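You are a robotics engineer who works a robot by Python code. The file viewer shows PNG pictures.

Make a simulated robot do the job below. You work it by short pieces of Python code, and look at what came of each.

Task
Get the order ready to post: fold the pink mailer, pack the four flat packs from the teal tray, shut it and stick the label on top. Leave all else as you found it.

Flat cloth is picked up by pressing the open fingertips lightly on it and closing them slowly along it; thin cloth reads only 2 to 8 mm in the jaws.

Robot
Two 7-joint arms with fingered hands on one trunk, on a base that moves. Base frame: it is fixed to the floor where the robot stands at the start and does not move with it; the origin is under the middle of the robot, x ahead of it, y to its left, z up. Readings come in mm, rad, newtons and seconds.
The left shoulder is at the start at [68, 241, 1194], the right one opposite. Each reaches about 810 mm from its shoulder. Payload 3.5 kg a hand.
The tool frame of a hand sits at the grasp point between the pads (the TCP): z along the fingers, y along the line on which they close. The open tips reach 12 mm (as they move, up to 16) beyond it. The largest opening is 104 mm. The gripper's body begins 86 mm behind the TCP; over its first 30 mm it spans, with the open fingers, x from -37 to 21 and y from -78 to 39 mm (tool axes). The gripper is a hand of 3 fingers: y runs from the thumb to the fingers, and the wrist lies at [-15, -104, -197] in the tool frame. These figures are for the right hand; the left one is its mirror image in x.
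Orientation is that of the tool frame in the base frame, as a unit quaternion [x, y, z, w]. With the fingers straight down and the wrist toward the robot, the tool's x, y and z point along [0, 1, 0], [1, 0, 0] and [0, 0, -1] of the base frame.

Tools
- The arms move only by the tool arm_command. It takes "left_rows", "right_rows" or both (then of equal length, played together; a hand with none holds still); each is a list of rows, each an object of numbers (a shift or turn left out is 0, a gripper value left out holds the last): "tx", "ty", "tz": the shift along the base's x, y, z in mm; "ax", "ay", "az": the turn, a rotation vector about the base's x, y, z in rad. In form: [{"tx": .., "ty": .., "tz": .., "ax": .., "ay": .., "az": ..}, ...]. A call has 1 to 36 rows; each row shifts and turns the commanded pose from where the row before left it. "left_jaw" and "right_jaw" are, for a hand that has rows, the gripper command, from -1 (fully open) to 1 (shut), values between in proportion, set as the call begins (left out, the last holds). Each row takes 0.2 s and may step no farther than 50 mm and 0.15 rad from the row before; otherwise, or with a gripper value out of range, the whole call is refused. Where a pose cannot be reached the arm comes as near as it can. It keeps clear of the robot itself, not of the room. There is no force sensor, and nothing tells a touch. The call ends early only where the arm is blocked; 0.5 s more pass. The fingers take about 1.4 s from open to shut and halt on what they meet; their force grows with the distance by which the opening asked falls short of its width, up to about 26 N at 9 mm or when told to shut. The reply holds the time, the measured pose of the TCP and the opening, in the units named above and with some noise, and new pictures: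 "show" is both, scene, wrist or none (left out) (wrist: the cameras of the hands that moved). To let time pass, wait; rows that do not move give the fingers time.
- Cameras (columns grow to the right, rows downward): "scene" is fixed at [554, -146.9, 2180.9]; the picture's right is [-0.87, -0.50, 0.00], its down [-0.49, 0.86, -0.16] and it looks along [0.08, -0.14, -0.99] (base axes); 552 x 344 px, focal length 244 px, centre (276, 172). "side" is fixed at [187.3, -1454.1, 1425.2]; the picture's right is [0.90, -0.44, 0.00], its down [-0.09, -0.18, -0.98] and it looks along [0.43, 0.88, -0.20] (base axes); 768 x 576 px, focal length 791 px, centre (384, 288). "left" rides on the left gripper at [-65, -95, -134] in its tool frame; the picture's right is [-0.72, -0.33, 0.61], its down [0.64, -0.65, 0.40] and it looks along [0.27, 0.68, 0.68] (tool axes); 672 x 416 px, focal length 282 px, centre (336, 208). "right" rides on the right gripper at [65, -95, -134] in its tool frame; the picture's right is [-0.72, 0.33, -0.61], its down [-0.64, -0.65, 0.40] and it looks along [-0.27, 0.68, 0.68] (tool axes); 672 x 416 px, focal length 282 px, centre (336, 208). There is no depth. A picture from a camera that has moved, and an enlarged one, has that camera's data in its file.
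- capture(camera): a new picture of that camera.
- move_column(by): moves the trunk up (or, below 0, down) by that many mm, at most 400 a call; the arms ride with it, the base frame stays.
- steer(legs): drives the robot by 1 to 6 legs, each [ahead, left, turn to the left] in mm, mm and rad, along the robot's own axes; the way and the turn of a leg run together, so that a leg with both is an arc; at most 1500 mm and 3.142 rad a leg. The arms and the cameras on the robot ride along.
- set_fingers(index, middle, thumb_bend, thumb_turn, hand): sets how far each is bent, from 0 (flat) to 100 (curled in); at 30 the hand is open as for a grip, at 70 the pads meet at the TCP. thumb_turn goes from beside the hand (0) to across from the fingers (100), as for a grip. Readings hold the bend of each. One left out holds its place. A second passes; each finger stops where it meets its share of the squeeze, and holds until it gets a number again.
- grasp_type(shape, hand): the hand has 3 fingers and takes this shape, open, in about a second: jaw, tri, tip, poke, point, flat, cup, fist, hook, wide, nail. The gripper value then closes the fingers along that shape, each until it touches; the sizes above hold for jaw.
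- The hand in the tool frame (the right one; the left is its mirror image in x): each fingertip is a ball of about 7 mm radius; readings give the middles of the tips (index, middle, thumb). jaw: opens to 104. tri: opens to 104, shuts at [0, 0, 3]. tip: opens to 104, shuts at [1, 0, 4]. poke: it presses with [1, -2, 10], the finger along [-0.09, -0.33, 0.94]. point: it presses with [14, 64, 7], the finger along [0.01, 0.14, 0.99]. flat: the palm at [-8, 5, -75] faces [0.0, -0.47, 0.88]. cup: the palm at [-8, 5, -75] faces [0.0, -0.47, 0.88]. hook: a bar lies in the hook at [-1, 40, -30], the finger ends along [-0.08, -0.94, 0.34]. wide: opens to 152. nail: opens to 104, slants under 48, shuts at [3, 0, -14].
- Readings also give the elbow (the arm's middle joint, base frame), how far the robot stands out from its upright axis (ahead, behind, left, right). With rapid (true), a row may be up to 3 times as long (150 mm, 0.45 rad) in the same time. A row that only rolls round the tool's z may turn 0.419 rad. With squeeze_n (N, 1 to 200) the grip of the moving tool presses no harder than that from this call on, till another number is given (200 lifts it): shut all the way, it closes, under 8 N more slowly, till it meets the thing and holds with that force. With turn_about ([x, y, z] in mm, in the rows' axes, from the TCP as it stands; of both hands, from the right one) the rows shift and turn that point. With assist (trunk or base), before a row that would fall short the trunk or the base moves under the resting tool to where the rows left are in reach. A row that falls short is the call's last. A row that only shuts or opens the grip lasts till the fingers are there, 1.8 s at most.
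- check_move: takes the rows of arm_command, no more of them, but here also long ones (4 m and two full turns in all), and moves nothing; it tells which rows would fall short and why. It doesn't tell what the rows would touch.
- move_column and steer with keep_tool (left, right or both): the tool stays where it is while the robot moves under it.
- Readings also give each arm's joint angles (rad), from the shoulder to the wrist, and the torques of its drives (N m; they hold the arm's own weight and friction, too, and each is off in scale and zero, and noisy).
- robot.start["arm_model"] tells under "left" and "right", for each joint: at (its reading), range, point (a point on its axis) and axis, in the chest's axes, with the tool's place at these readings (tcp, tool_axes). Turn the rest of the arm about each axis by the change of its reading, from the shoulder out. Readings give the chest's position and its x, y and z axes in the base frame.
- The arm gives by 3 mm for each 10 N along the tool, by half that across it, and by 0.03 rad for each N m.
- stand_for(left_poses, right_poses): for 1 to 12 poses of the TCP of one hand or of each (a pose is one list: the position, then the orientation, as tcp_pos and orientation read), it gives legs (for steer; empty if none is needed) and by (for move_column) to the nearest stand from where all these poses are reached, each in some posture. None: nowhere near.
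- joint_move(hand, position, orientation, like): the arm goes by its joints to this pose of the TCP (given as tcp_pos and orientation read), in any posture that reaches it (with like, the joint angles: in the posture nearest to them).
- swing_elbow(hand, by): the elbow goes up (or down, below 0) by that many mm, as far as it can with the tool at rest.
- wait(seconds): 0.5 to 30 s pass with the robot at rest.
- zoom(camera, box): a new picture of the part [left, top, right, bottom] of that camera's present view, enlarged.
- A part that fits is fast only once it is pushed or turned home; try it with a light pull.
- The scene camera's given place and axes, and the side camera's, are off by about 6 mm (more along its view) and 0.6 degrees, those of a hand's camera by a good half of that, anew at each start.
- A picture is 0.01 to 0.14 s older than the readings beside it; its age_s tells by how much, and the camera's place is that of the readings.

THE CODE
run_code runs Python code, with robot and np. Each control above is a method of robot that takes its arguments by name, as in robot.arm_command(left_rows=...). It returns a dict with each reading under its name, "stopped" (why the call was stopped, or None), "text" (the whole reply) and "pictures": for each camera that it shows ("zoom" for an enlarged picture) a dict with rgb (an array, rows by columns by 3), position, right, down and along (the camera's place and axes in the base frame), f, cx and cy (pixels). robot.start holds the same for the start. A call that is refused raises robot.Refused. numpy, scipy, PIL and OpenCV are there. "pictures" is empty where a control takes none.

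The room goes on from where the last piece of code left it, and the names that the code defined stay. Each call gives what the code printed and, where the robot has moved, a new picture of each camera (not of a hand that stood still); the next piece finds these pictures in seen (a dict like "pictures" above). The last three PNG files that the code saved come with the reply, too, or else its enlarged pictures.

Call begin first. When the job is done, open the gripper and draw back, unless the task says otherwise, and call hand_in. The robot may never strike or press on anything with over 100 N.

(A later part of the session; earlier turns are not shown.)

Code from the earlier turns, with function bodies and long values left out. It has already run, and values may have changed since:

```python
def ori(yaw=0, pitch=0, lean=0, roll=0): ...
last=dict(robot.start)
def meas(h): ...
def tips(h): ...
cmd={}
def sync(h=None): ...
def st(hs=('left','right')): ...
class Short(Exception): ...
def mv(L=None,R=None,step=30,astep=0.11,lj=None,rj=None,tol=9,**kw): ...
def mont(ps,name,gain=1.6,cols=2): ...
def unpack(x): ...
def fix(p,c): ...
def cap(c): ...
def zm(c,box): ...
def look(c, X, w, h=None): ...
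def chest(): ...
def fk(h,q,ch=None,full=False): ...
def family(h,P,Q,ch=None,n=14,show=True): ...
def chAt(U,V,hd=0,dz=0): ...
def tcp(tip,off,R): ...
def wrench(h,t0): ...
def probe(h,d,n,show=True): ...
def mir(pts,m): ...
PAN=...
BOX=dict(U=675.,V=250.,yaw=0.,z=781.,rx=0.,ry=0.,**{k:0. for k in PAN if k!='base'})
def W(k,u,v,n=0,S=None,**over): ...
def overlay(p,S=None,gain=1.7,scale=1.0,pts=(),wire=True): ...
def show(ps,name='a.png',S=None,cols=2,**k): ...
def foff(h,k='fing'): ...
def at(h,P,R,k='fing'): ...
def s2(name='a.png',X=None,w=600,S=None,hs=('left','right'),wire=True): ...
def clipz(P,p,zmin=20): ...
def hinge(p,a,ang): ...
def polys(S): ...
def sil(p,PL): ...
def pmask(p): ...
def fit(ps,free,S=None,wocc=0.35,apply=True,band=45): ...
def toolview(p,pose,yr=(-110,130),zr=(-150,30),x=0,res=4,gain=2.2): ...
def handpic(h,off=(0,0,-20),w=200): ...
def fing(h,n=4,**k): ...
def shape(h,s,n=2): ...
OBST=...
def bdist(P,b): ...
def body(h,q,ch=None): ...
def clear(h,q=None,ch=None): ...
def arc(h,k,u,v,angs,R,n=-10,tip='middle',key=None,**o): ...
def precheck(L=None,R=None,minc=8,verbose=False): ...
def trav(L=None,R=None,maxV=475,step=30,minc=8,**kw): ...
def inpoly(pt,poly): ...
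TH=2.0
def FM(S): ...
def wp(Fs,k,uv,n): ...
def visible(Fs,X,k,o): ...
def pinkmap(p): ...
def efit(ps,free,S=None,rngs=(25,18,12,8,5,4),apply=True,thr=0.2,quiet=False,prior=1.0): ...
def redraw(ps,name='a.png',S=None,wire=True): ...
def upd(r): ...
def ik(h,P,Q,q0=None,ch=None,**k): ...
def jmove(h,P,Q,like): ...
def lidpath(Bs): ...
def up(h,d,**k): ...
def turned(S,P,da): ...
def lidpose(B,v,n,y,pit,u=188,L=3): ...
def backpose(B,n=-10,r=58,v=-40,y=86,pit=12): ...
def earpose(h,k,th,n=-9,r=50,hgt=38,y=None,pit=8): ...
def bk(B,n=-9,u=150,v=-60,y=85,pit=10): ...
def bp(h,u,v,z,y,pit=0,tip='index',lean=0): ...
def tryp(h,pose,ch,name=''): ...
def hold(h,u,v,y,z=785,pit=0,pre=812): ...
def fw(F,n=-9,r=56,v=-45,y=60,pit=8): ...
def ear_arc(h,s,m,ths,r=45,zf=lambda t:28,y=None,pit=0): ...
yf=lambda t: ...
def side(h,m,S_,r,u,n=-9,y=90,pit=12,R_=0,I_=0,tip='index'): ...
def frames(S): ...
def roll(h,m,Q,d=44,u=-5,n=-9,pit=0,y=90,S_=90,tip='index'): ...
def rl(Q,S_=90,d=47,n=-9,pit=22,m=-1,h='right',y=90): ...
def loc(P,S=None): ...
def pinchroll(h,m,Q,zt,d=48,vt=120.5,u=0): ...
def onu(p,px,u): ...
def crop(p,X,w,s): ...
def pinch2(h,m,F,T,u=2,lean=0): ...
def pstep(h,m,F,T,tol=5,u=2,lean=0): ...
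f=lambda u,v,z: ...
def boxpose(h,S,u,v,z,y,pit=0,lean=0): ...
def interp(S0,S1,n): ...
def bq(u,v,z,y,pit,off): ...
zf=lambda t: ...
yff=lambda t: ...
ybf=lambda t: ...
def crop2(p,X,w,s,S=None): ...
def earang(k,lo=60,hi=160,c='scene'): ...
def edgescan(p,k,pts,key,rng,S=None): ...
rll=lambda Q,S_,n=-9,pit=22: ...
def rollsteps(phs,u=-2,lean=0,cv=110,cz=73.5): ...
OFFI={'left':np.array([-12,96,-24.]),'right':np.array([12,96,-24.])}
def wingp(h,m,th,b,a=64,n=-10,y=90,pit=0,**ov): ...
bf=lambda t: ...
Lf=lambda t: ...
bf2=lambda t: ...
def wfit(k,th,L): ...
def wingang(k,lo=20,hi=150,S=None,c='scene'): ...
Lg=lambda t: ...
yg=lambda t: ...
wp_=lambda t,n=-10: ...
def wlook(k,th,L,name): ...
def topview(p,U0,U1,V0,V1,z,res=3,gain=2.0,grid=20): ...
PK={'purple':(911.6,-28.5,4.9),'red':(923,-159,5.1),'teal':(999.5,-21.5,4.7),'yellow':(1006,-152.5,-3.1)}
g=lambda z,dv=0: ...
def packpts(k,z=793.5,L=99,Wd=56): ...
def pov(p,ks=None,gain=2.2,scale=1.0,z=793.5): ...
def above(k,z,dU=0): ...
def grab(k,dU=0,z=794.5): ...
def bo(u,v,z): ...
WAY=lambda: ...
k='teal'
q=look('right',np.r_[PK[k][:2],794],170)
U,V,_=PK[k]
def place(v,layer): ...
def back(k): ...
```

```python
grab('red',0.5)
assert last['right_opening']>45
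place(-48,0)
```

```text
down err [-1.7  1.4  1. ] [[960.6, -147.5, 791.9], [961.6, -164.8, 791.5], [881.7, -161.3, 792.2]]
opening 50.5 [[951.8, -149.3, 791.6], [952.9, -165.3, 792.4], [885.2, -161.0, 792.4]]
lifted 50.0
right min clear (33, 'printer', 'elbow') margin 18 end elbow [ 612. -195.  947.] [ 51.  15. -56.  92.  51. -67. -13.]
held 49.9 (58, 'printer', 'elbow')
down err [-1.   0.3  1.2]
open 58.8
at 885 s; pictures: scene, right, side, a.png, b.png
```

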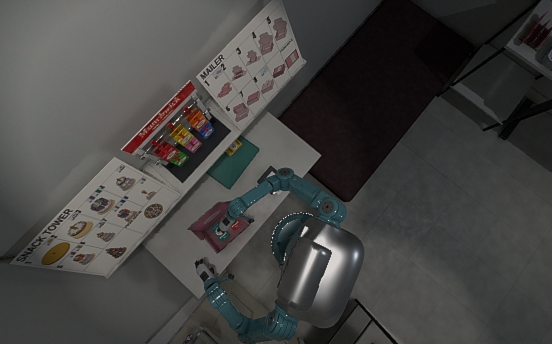

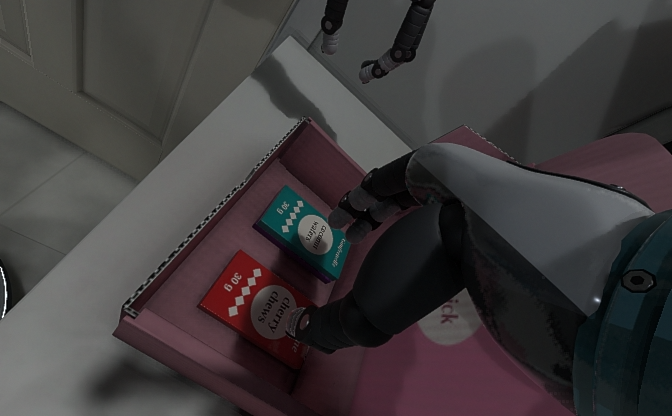

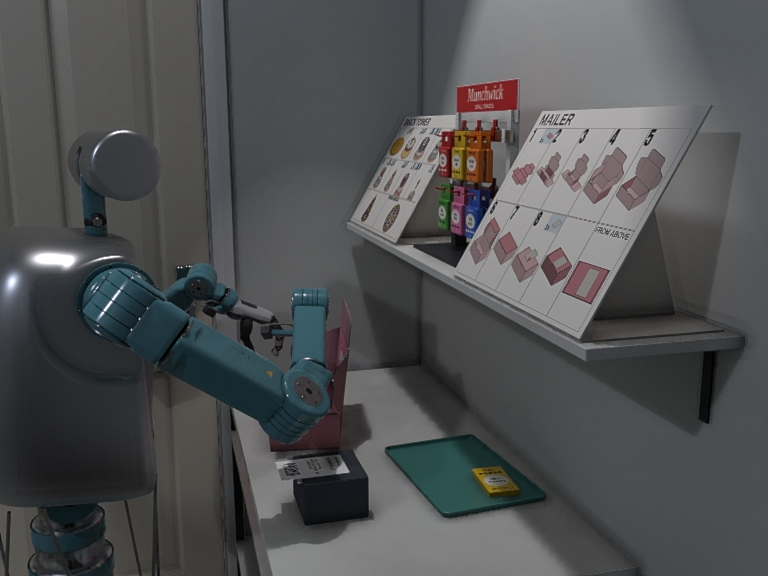

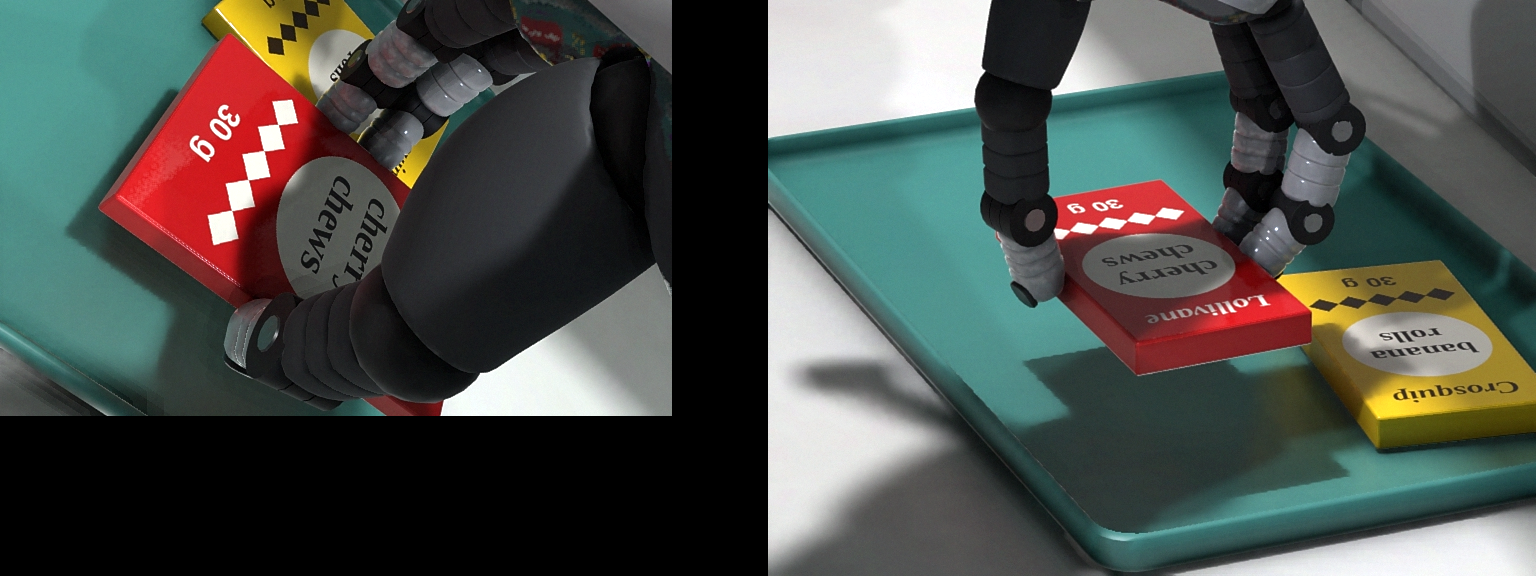

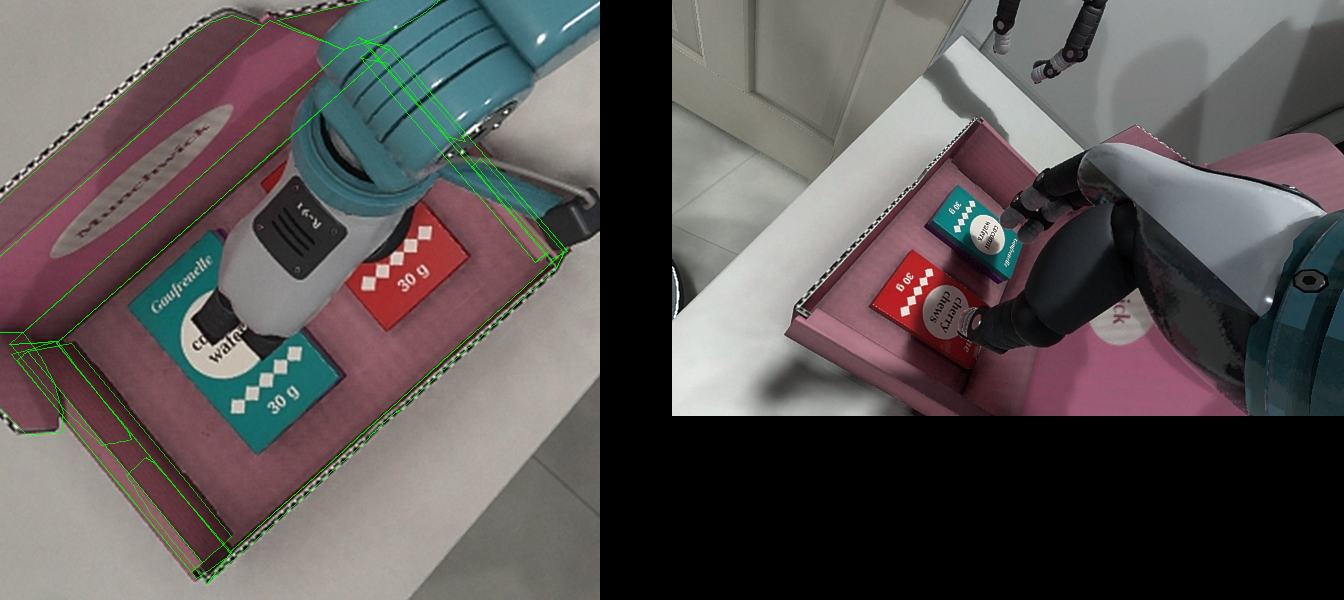

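```python
print(PK,WAY,BOX,OFFI)
st()
```

```text
{'purple': (911.6, -28.5, 4.9), 'red': (923, -159, 5.1), 'teal': (980, -22, 5.2), 'yellow': (1006, -152.5, -3.1)} <function <lambda> at 0x7efc1baa1800> {'U': 717.3, 'V': 213.0, 'yaw': -7.3, 'z': 781, 'rx': 0, 'ry': 0, 'F': 85.2, 'B': 85.5, 'L': -1.1, 'T': 0, 'Fel': 90, 'Bel': 90, 'Sl': 90, 'Rl': 90, 'Il': 90, 'Wl': 93, 'Fer': 90, 'Ber': 90, 'Sr': 90.4, 'Rr': 88, 'Ir': 92, 'Wr': 25.9, 'Qr': 0, 'Ql': 0} {'left': array([-12.,  96., -24.]), 'right': array([ 12.,  96., -24.])}
left tcp [660.8 389.1 905.3] err [ 0.8 -0.9  0.3] rot err 0.4 open 28.4 elbow [294.7 471.2 931.1] q [ 21.  39.  -9. 131.  33. -83.  21.]
   tips [[683.4, 384.3, 906.2], [682.1, 400.9, 905.4], [638.3, 387.6, 899.1]] bend [58.0, 59.0, 59.0, 100.0]
right tcp [710.  168.8 892. ] err [-1.4  1.5  0. ] rot err 0.4 open 59.9 elbow [ 638.7 -183.8  979.4] q [ 59.  15. -52. 101.  55. -79.  -4.]
   tips [[708.8, 207.3, 888.7], [726.4, 204.5, 888.6], [705.8, 130.3, 888.3]] bend [47.0, 47.0, 48.0, 100.0]
at 885 s; pictures: none, as the robot has not moved
```

```python
back('yellow')
```

```text
right min clear (60, 'shelf', 'fore') margin 18 end elbow [ 642. -270. 1002.] [ 59.  30. -34.  63.  25. -66.  33.]
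efit U=716.7 V=213.2 yaw=-7.5 L=-1.3 F=85.6 Wr=26.1 inl 398 / 529
(72, 'back', 'palm')
[[1044.2, -145.8, 822.2], [1044.1, -162.5, 822.2], [964.8, -148.0, 823.0]]
at 891 s; pictures: scene, right, side, c.png
```

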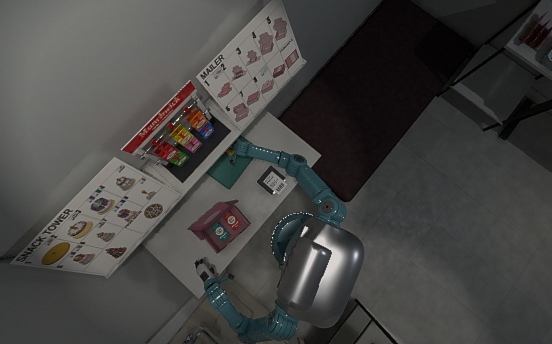

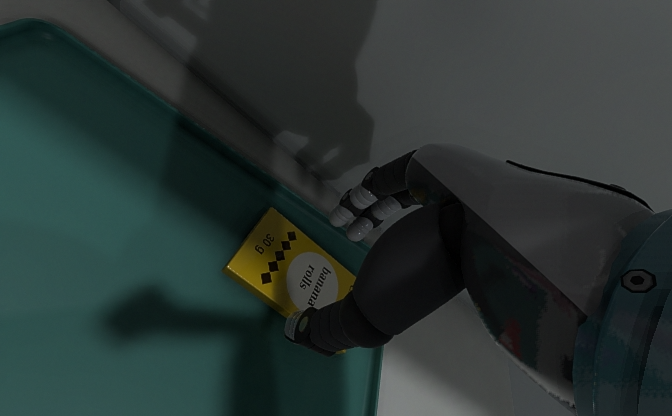

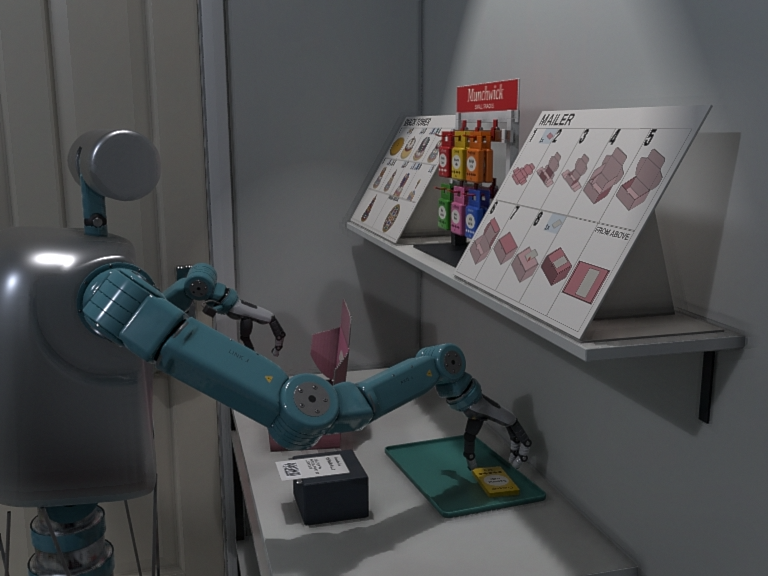

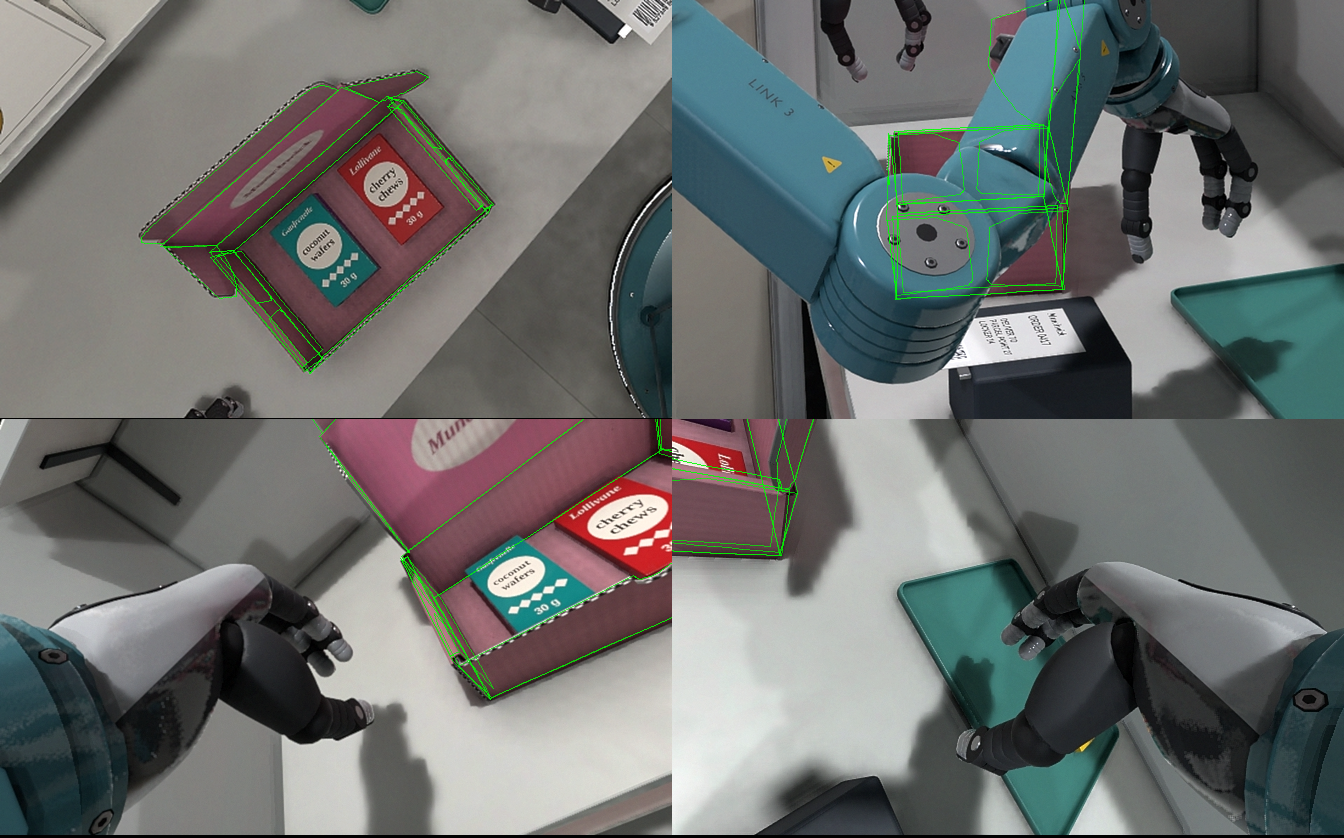

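```python
k='yellow';U,V,_=PK[k]
q=look('right',np.r_[PK[k][:2],794],170)
mont([pov(q,[k]),topview(q,U-60,U+70,V-70,V+80,793.5,res=4)],'a1.png',gain=1.6)
q=look('side',np.r_[PK[k][:2],794],80);mont([pov(q,[k],gain=1.5)],'b1.png')
```

```text
at 891 s; pictures: a1.png, b1.png
```

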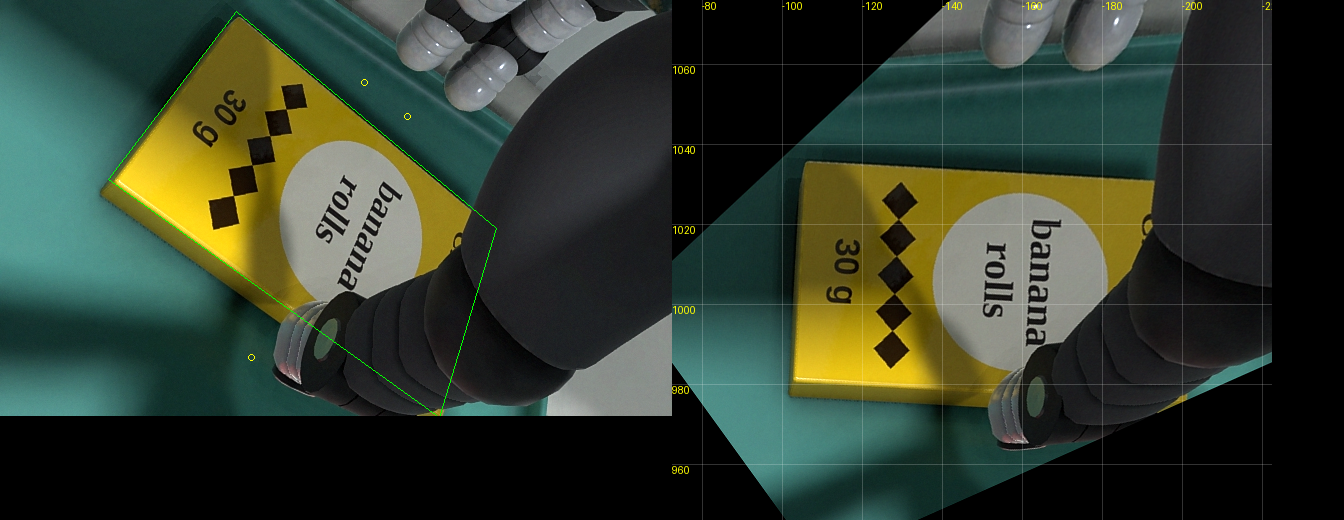

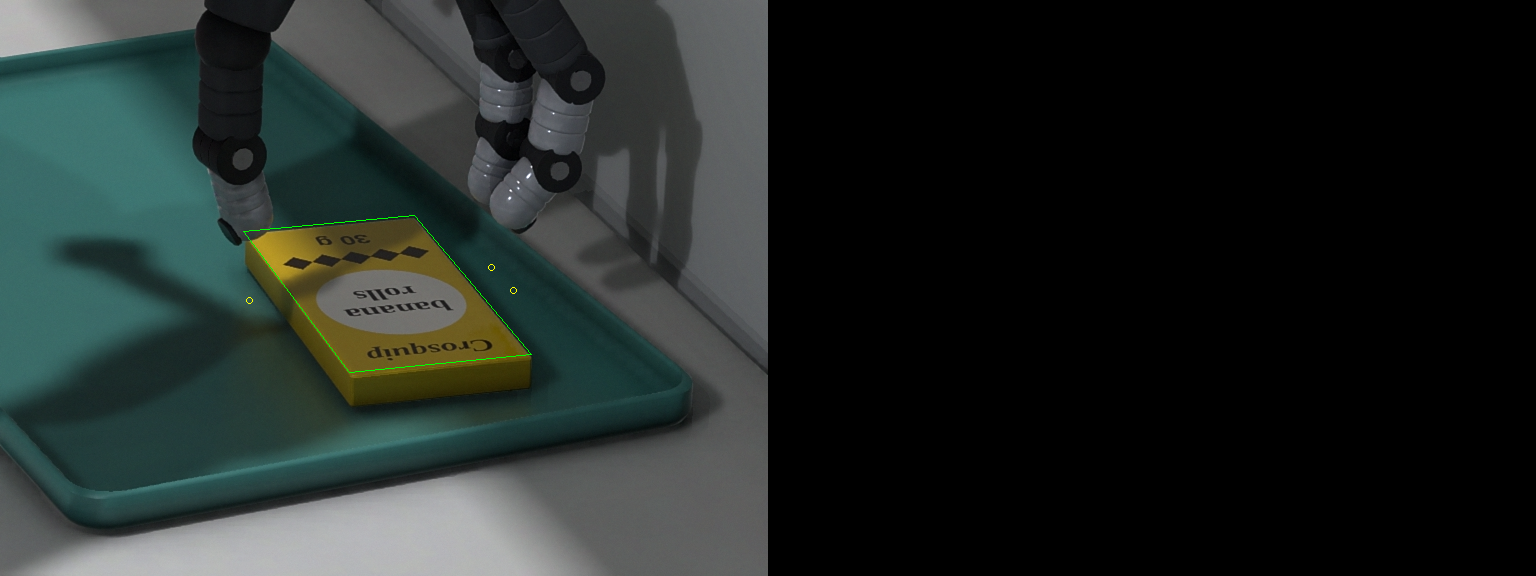

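```python
grab('yellow',1)
```

```text
down err [-0.3  1.8  0.6] [[1046.4, -146.5, 791.5], [1045.0, -163.7, 791.6], [966.8, -148.6, 792.2]]
opening 51.7 [[1036.6, -146.1, 790.0], [1036.7, -164.3, 791.7], [969.3, -148.8, 791.5]]
lifted 50.5
at 896 s; pictures: scene, right, side, a.png
```

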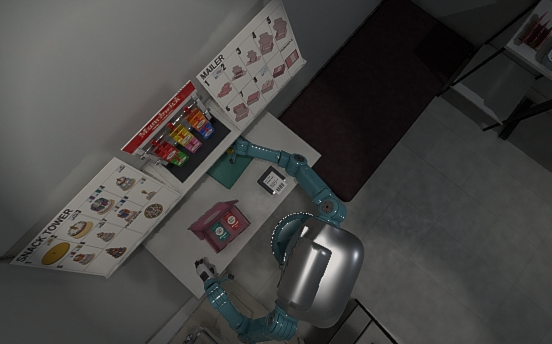

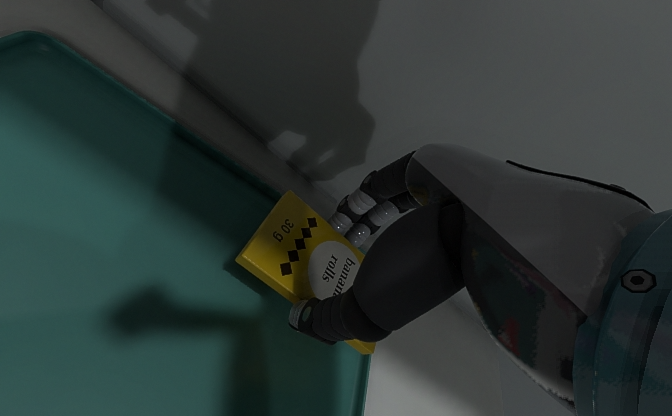

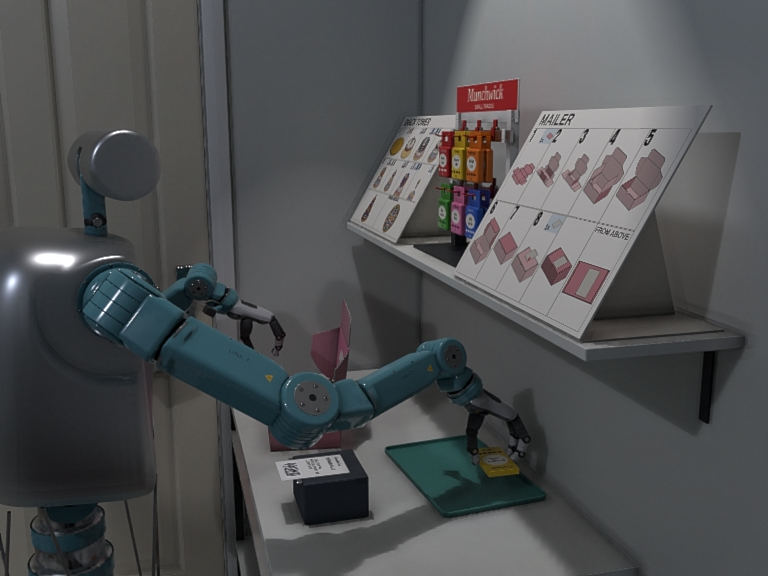

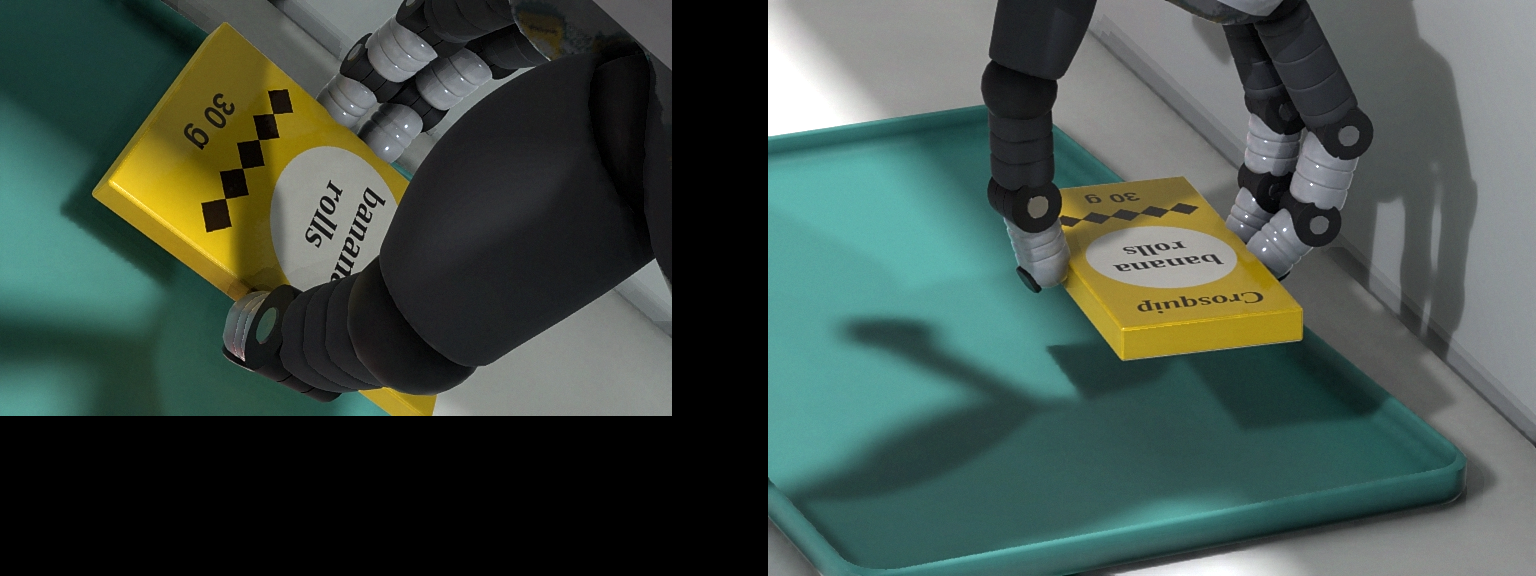

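```python
place(-48,1)
```

```text
right min clear (31, 'printer', 'elbow') margin 17 end elbow [ 609. -193.  945.] [ 50.  15. -55.  92.  50. -67. -13.]
held 50.4 (56, 'printer', 'elbow')
down err [-2.5  0.7  1.8]
open 59.6
at 908 s; pictures: scene, right, side, b.png
```

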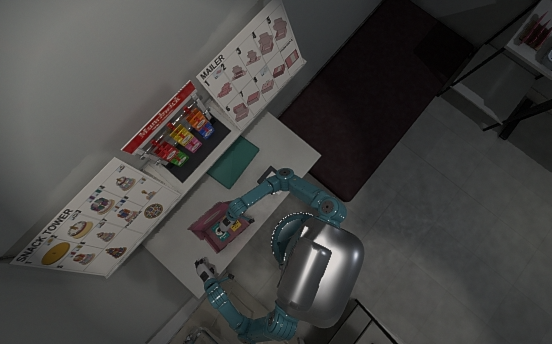

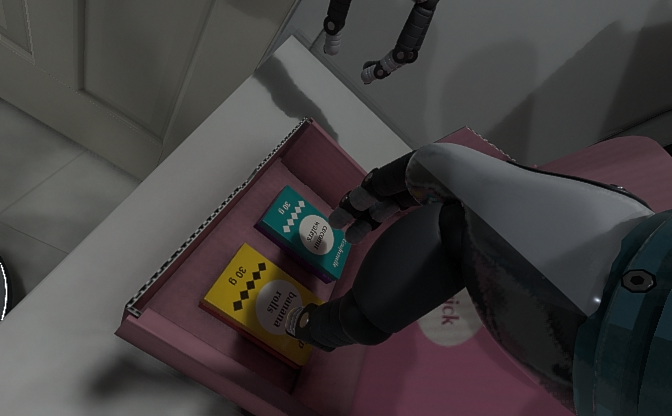

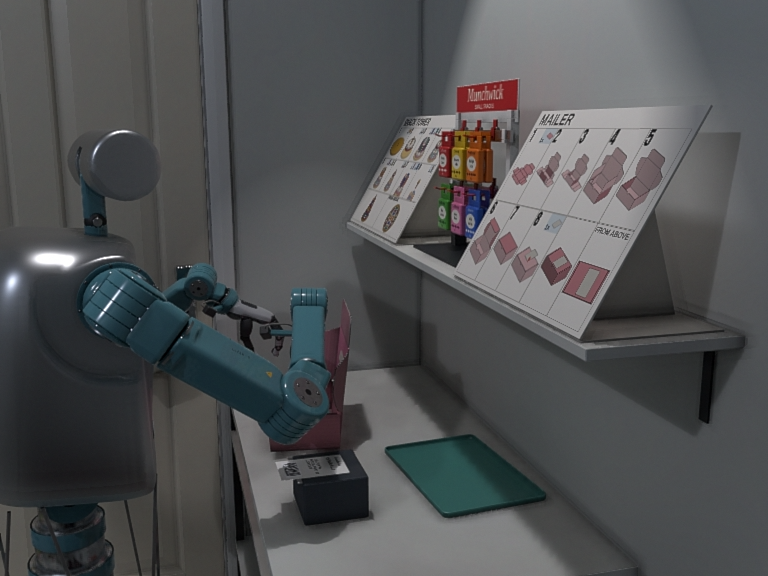

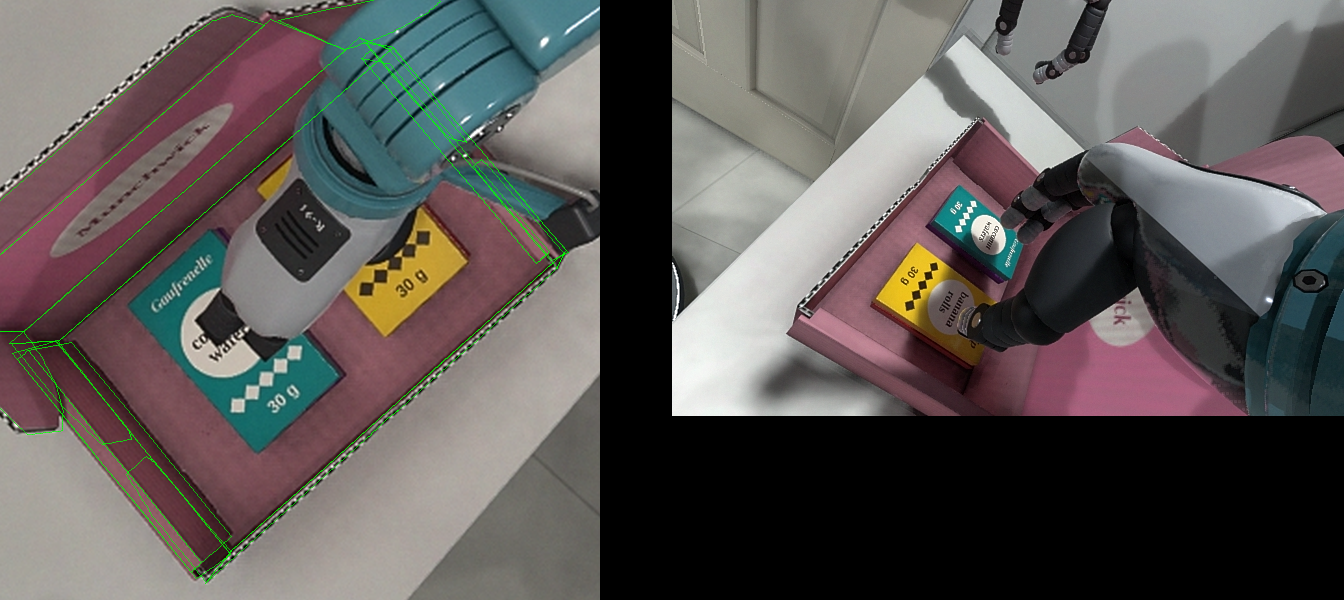

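```python
for k,v in PAN.items():
    if k in('base','F','B','L','T','Wl','Wr','Sl','Rl','Il'): print(k,v)
print(OBST,TH)
pa=[bo(-15,-170,111)]
mv(R=pa,step=30,astep=0.11)
q=zm('side',[455,200,640,339]);q2=zm('side',[545,225,640,310])
q3=zm('scene',[215,35,315,120])
mont([q,q2,q3],'a2.png',gain=1.7)
```

```text
base (None, None, None, [(-69, -112), (69, -112), (69, 112), (-69, 112)])
F ('base', (-69, 0, 0), (0, 1, 0), [(-69, -110.5), (-69, 110.5), (-139.7, 110.5), (-139.7, 10), (-132.5, 7), (-129.5, 0), (-132.5, -7), (-139.7, -10), (-139.7, -110.5)])
B ('base', (69, 0, 0), (0, -1, 0), [(69, -110.5), (69, 110.5), (140, 110.5), (140, -110.5)])
L ('B', (140, 0, 0), (0, -1, 0), [(140, -101.5), (140, 101.5), (274, 101.5), (274, -101.5)])
T ('L', (274, 0, 0), (0, -1, 0), [(274, -98), (274, 98), (320, 97), (333, 91), (338.7, 78), (338.7, -78), (333, -91), (320, -97)])
Sl ('base', (0, 112, 0), (1, 0, 0), [(-70, 112), (70, 112), (70, 184), (-70, 184)])
Rl ('Sl', (0, 184, 0), (1, 0, 0), [(-66, 184), (66, 184), (66, 190.5), (-66, 190.5)])
Il ('Rl', (0, 190.5, 0), (1, 0, 0), [(-66, 190.5), (66, 190.5), (63.7, 259.8), (-63.7, 259.8)])
Wl ('L', (0, 101.5, 0), (1, 0, 0), [(141, 101.5), (146, 118), (158, 135), (180, 153), (200, 163.6), (244, 163.6), (267, 103)])
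Wr ('L', (0, -101.5, 0), (-1, 0, 0), [(141, -101.5), (146, -118), (158, -135), (180, -153), (200, -163.6), (244, -163.6), (267, -103)])
{'wall': ((-2000, 598, 0), (2000, 900, 2500)), 'back': ((1100, -2000, 0), (1500, 2000, 2500)), 'handle': ((365, 545, 1000), (500, 600, 1050)), 'shelf': ((895, -800, 1158), (1100, 600, 1600)), 'table': ((580, -457, 745), (1100, 590, 779)), 'printer': ((618, -210, 779), (760, -88, 856))} 2.0
at 910 s; pictures: scene, right, side, a2.png
```

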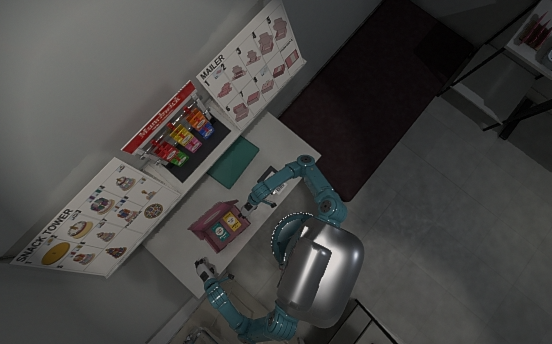

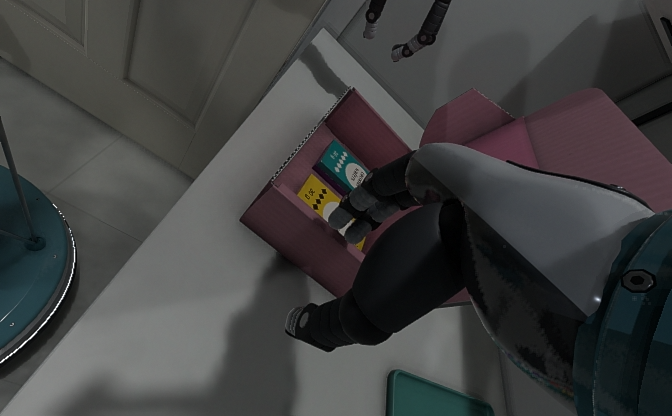

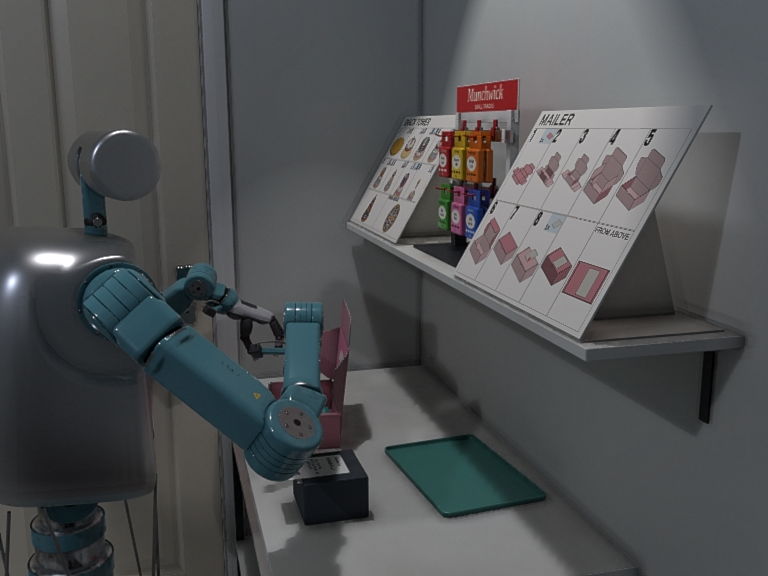

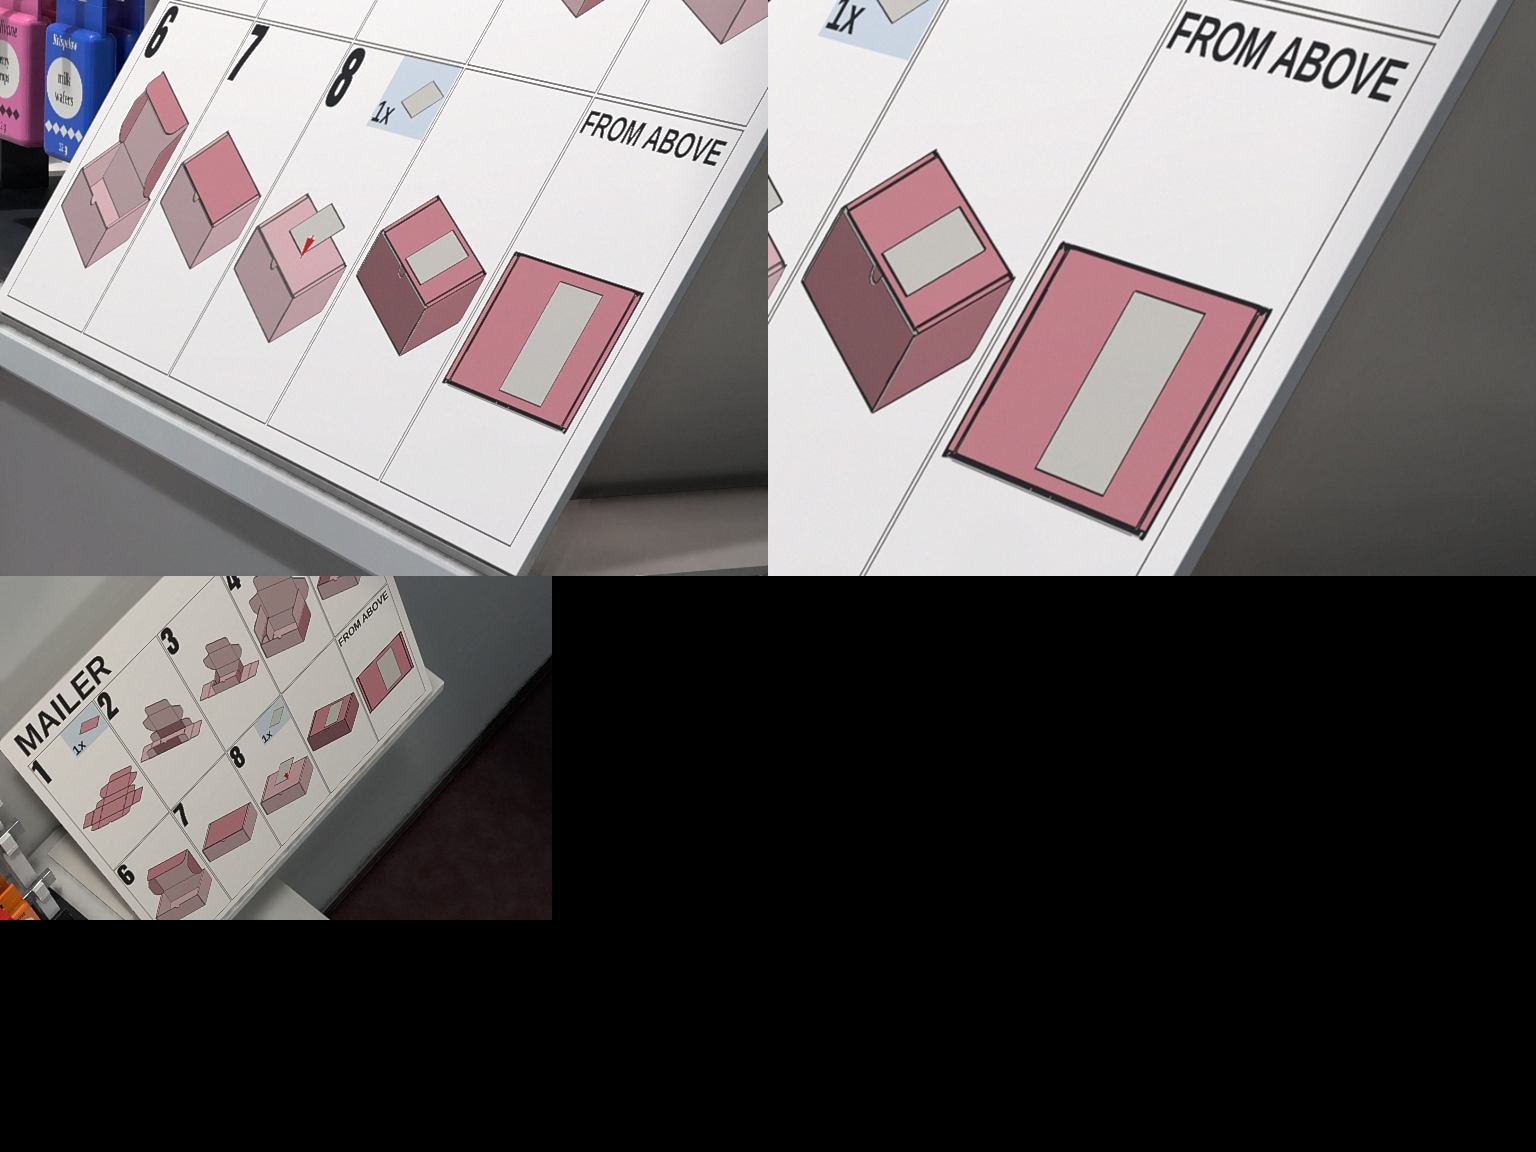

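```python
st()
print(clear('right'),clear('left'))
def rw(th,b,a,y,pit,L,n=-10): return wingp('right',-1,th,b,a,n,y,pit,L=L)
PRE=[bo(-15,-290,111),rw(5,95,64,90,0,-1,-22),rw(15,55,64,90,0,-1,-20)]
PH1=[rw(26,53,64,90,0,0),rw(40,51,64,90,0,14),rw(60,48,62,90,4,12),rw(80,45,58,88,10,6),rw(95,42,54,85,16,0),rw(110,41,54,75,18,-6),rw(125,41,54,64,18,-12),rw(135,41,54,58,18,-14)]
for p in PRE+PH1: print(p[0].round(),loc(p[0]).round())
try: precheck(R=PRE+PH1,verbose=True)
except Short as e: print(e)
for y in(-10,-25,-40):
    HL=(W('base',-20,35,31),ori(BOX['yaw']+y,0))
    try: precheck(L=[(np.r_[HL[0][:2],905],HL[1]),HL],verbose=True)
    except Short as e: print(y,e)
```

```text
left tcp [660.8 389.3 905.2] err [ 0.8 -0.7  0.2] rot err 0.4 open 28.4 elbow [294.7 471.2 931.1] q [ 21.  39.  -9. 131.  33. -83.  21.]
   tips [[683.4, 384.5, 906.1], [682.1, 401.1, 905.3], [638.2, 387.8, 899.0]] bend [58.0, 59.0, 59.0, 100.0]
right tcp [679.9  47.9 893.8] err [0.3 1.3 1.8] rot err 0.3 open 59.6 elbow [ 606.1 -301.9  974.3] q [ 48.  36. -44. 124.  62. -80.  -4.]
   tips [[678.1, 85.3, 889.8], [695.4, 83.5, 890.5], [675.0, 10.2, 891.0]] bend [47.0, 47.0, 47.0, 99.0]
(92, 'printer', 'elbow') (54, 'handle', 'fore')
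[664. -72. 892.] [[ -15. -290.  111.]]
[784. -92. 889.] [[ 106. -294.  108.]]
[780. -53. 890.] [[  98. -256.  109.]]
[761. -44. 892.] [[  77. -250.  111.]]
[736. -34. 886.] [[  51. -243.  105.]]
[729. -19. 877.] [[  42. -228.   96.]]
[728.  -0. 867.] [[  39. -210.   86.]]
[732.  15. 858.] [[  41. -194.   77.]]
[726.  29. 859.] [[  33. -181.   78.]]
[721.  44. 861.] [[  26. -167.   80.]]
[719.  54. 861.] [[  23. -157.   80.]]
right min clear (65, 'printer', 'fore') margin 10 end elbow [ 512. -307.  905.] [ 23.  31. -34. 130.  23. -65.  16.]
left min clear (55, 'handle', 'elbow') margin 13 end elbow [372. 414. 910.] [ 33.  25. -35. 113.  29. -79.  12.]
left min clear (46, 'handle', 'elbow') margin 14 end elbow [379. 426. 920.] [ 35.  27. -34. 109.  42. -76.  -5.]
left min clear (35, 'handle', 'elbow') margin 14 end elbow [391. 434. 931.] [ 39.  28. -35. 104.  55. -76. -22.]
at 910 s; pictures: none, as the robot has not moved
```

```python
Rh=ori(BOX['yaw']-10,0);H_=W('base',-12,35,0)
mv(R=PRE[0],step=30)
trav(L=[(np.r_[H_[:2],905],Rh)])
mv(L=(np.r_[H_[:2],826],Rh),step=20)
mv(L=(np.r_[H_[:2],809],Rh),step=5,tol=18)
shape('right','point');fing('right',index=0)
st()
ps=s2('c1.png')
```

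```text
{'left': ((85, 'handle', 'elbow'), [426.0, 415.0, 939.0])}
right bend [9.0, 100.0, 98.0, 88.0] [[10.2, 84.9, -11.9], [-9.7, -7.1, -57.9], [16.8, 30.9, -26.9]]
left tcp [710.2 247.4 816.2] err [ 0.8 -2.1  7.2] rot err 0.5 open 28.4 elbow [382.7 413.7 914.3] q [ 34.  23. -35. 111.  30. -79.  11.]
   tips [[726.6, 235.6, 812.1], [733.6, 251.6, 812.7], [691.0, 254.1, 814.4]] bend [61.0, 59.0, 60.0, 100.0]
right tcp [662.4 -72.1 892.5] err [-1.6  0.3  0.5] rot err 0.3 open 41.6 elbow [ 539.9 -420.8 1029.2] q [ 33.  62. -30. 134.  78. -68. -14.]
   tips [[662.9, 13.3, 905.1], [671.1, -80.8, 950.3], [649.6, -39.6, 919.6]] bend [9.0, 100.0, 98.0, 88.0]
at 921 s; pictures: scene, right, left, side, c1.png
```

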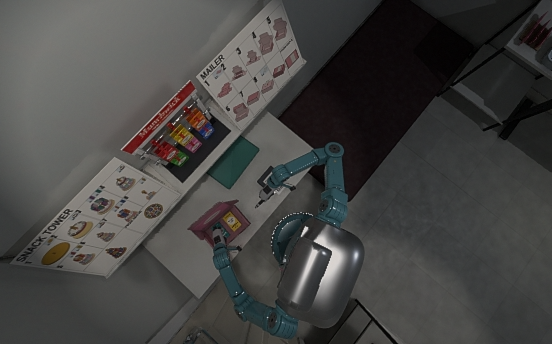

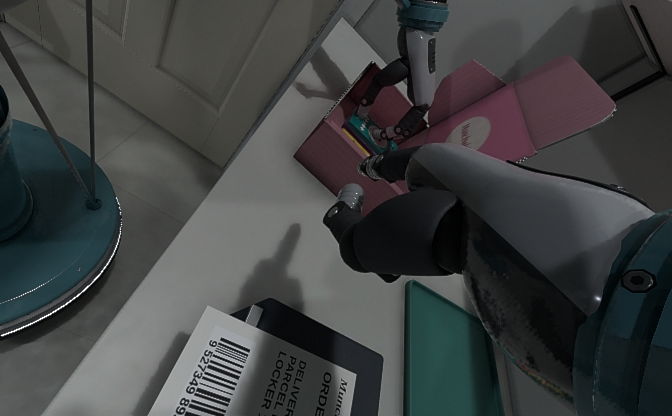

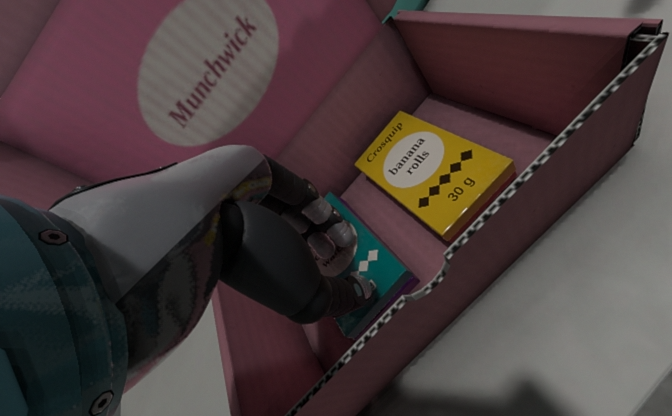

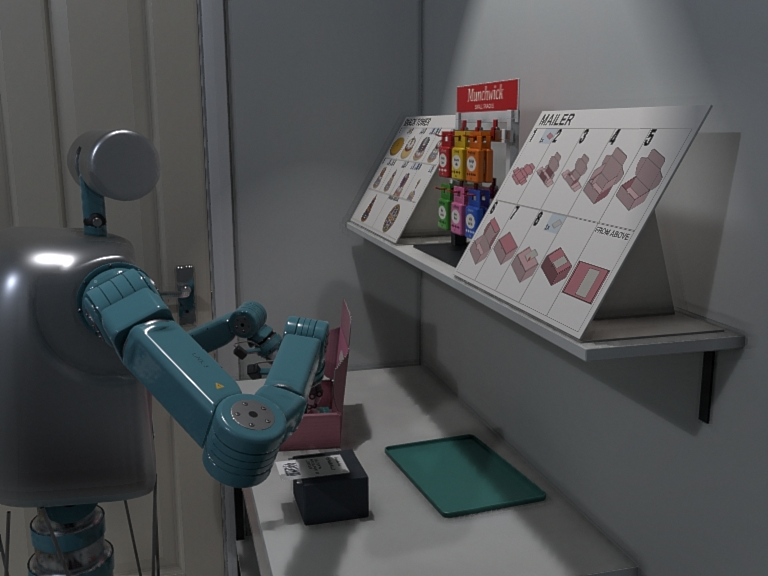

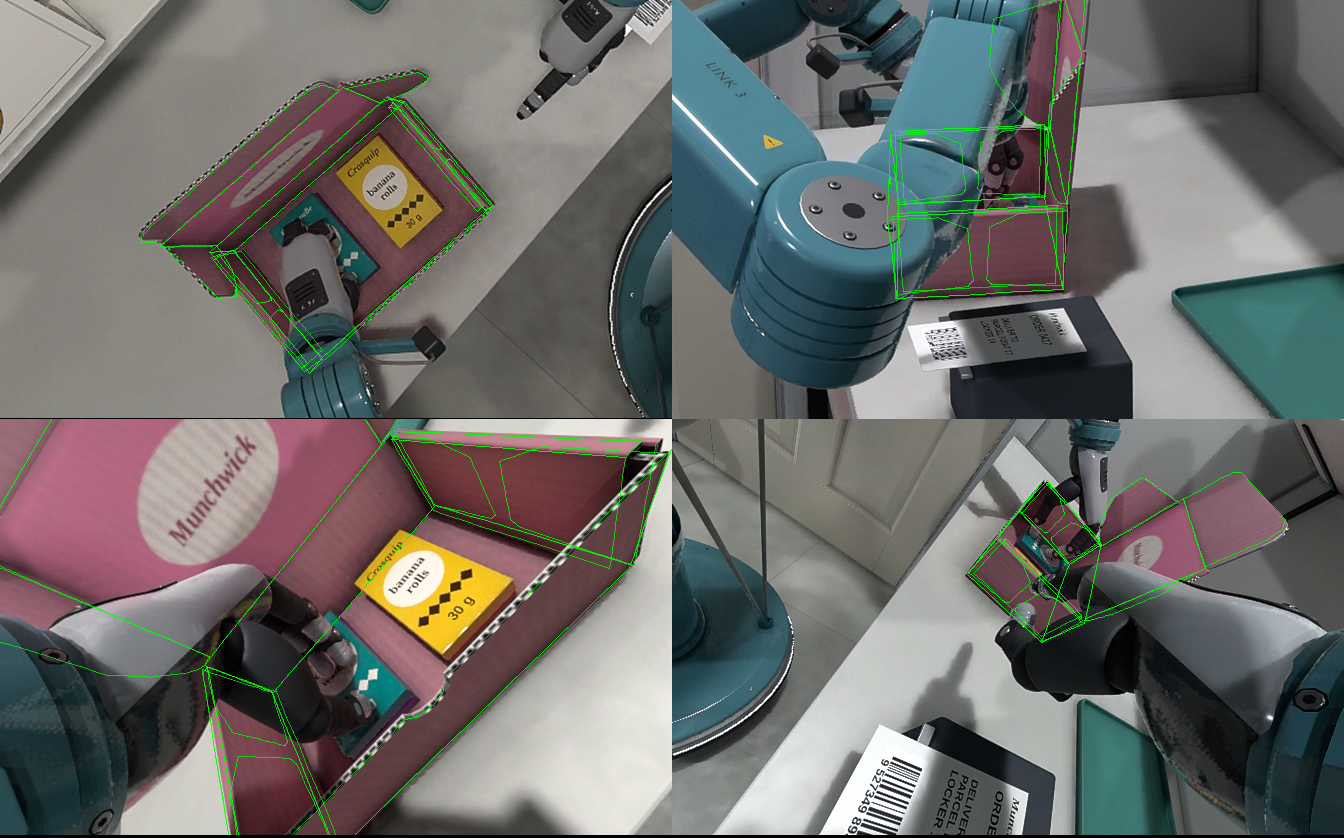

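```python
up('left',3.5)
fing('right',index=0)
mv(R=PRE[1:],step=25)
print(loc(tips('right')).round(1))
mv(R=PH1[:3],step=8,tol=12);print(loc(tips('right')).round(1),last['right_bend'])
def wl(th,L,name):
    S=dict(BOX,Wr=th,L=L);X=W('L',200,-80,S=S);p=look('scene',X,100)
    S.update(efit([p],['L'],S=S,thr=0.25,apply=False))
    a=edgescan(p,'Wr',[(265,-108),(245,-161)],'Wr',np.arange(th-30,th+25,1.),S=S);print('L',S['L'],a);S['Wr']=a[0]
    mont([crop2(p,X,200,600,S),overlay(cap('left'),S,gain=1.8)],name);return S
wl(55,12,'a3.png');
mv(R=PH1[3:5],step=6,tol=12);print(loc(tips('right')).round(1),last['right_bend'])
wl(90,2,'b3.png');
```

```text
right bend [9.0, 100.0, 98.0, 88.0] [[10.2, 84.9, -11.9], [-9.7, -7.1, -57.9], [16.8, 30.9, -26.9]]
[[  85.  -170.2  122.5]
 [ 104.5 -262.4  168.3]
 [  78.2 -224.3  137.3]]
[[  30.6 -144.5  116.7]
 [  50.3 -238.9  154.9]
 [  23.9 -198.7  126.8]] [10.0, 100.0, 98.0, 88.0]
efit L=18.2 inl 77 / 108
L 18.2 (76.0, -0.003)
[[  36.4 -104.8  129.3]
 [  48.1 -216.3  131. ]
 [  25.7 -169.1  111.7]] [0.0, 100.0, 98.0, 88.0]
efit L=-1.3 inl 97 / 146
L -1.3 (101.0, -0.001)
at 929 s; pictures: scene, right, side, a3.png, b3.png
```

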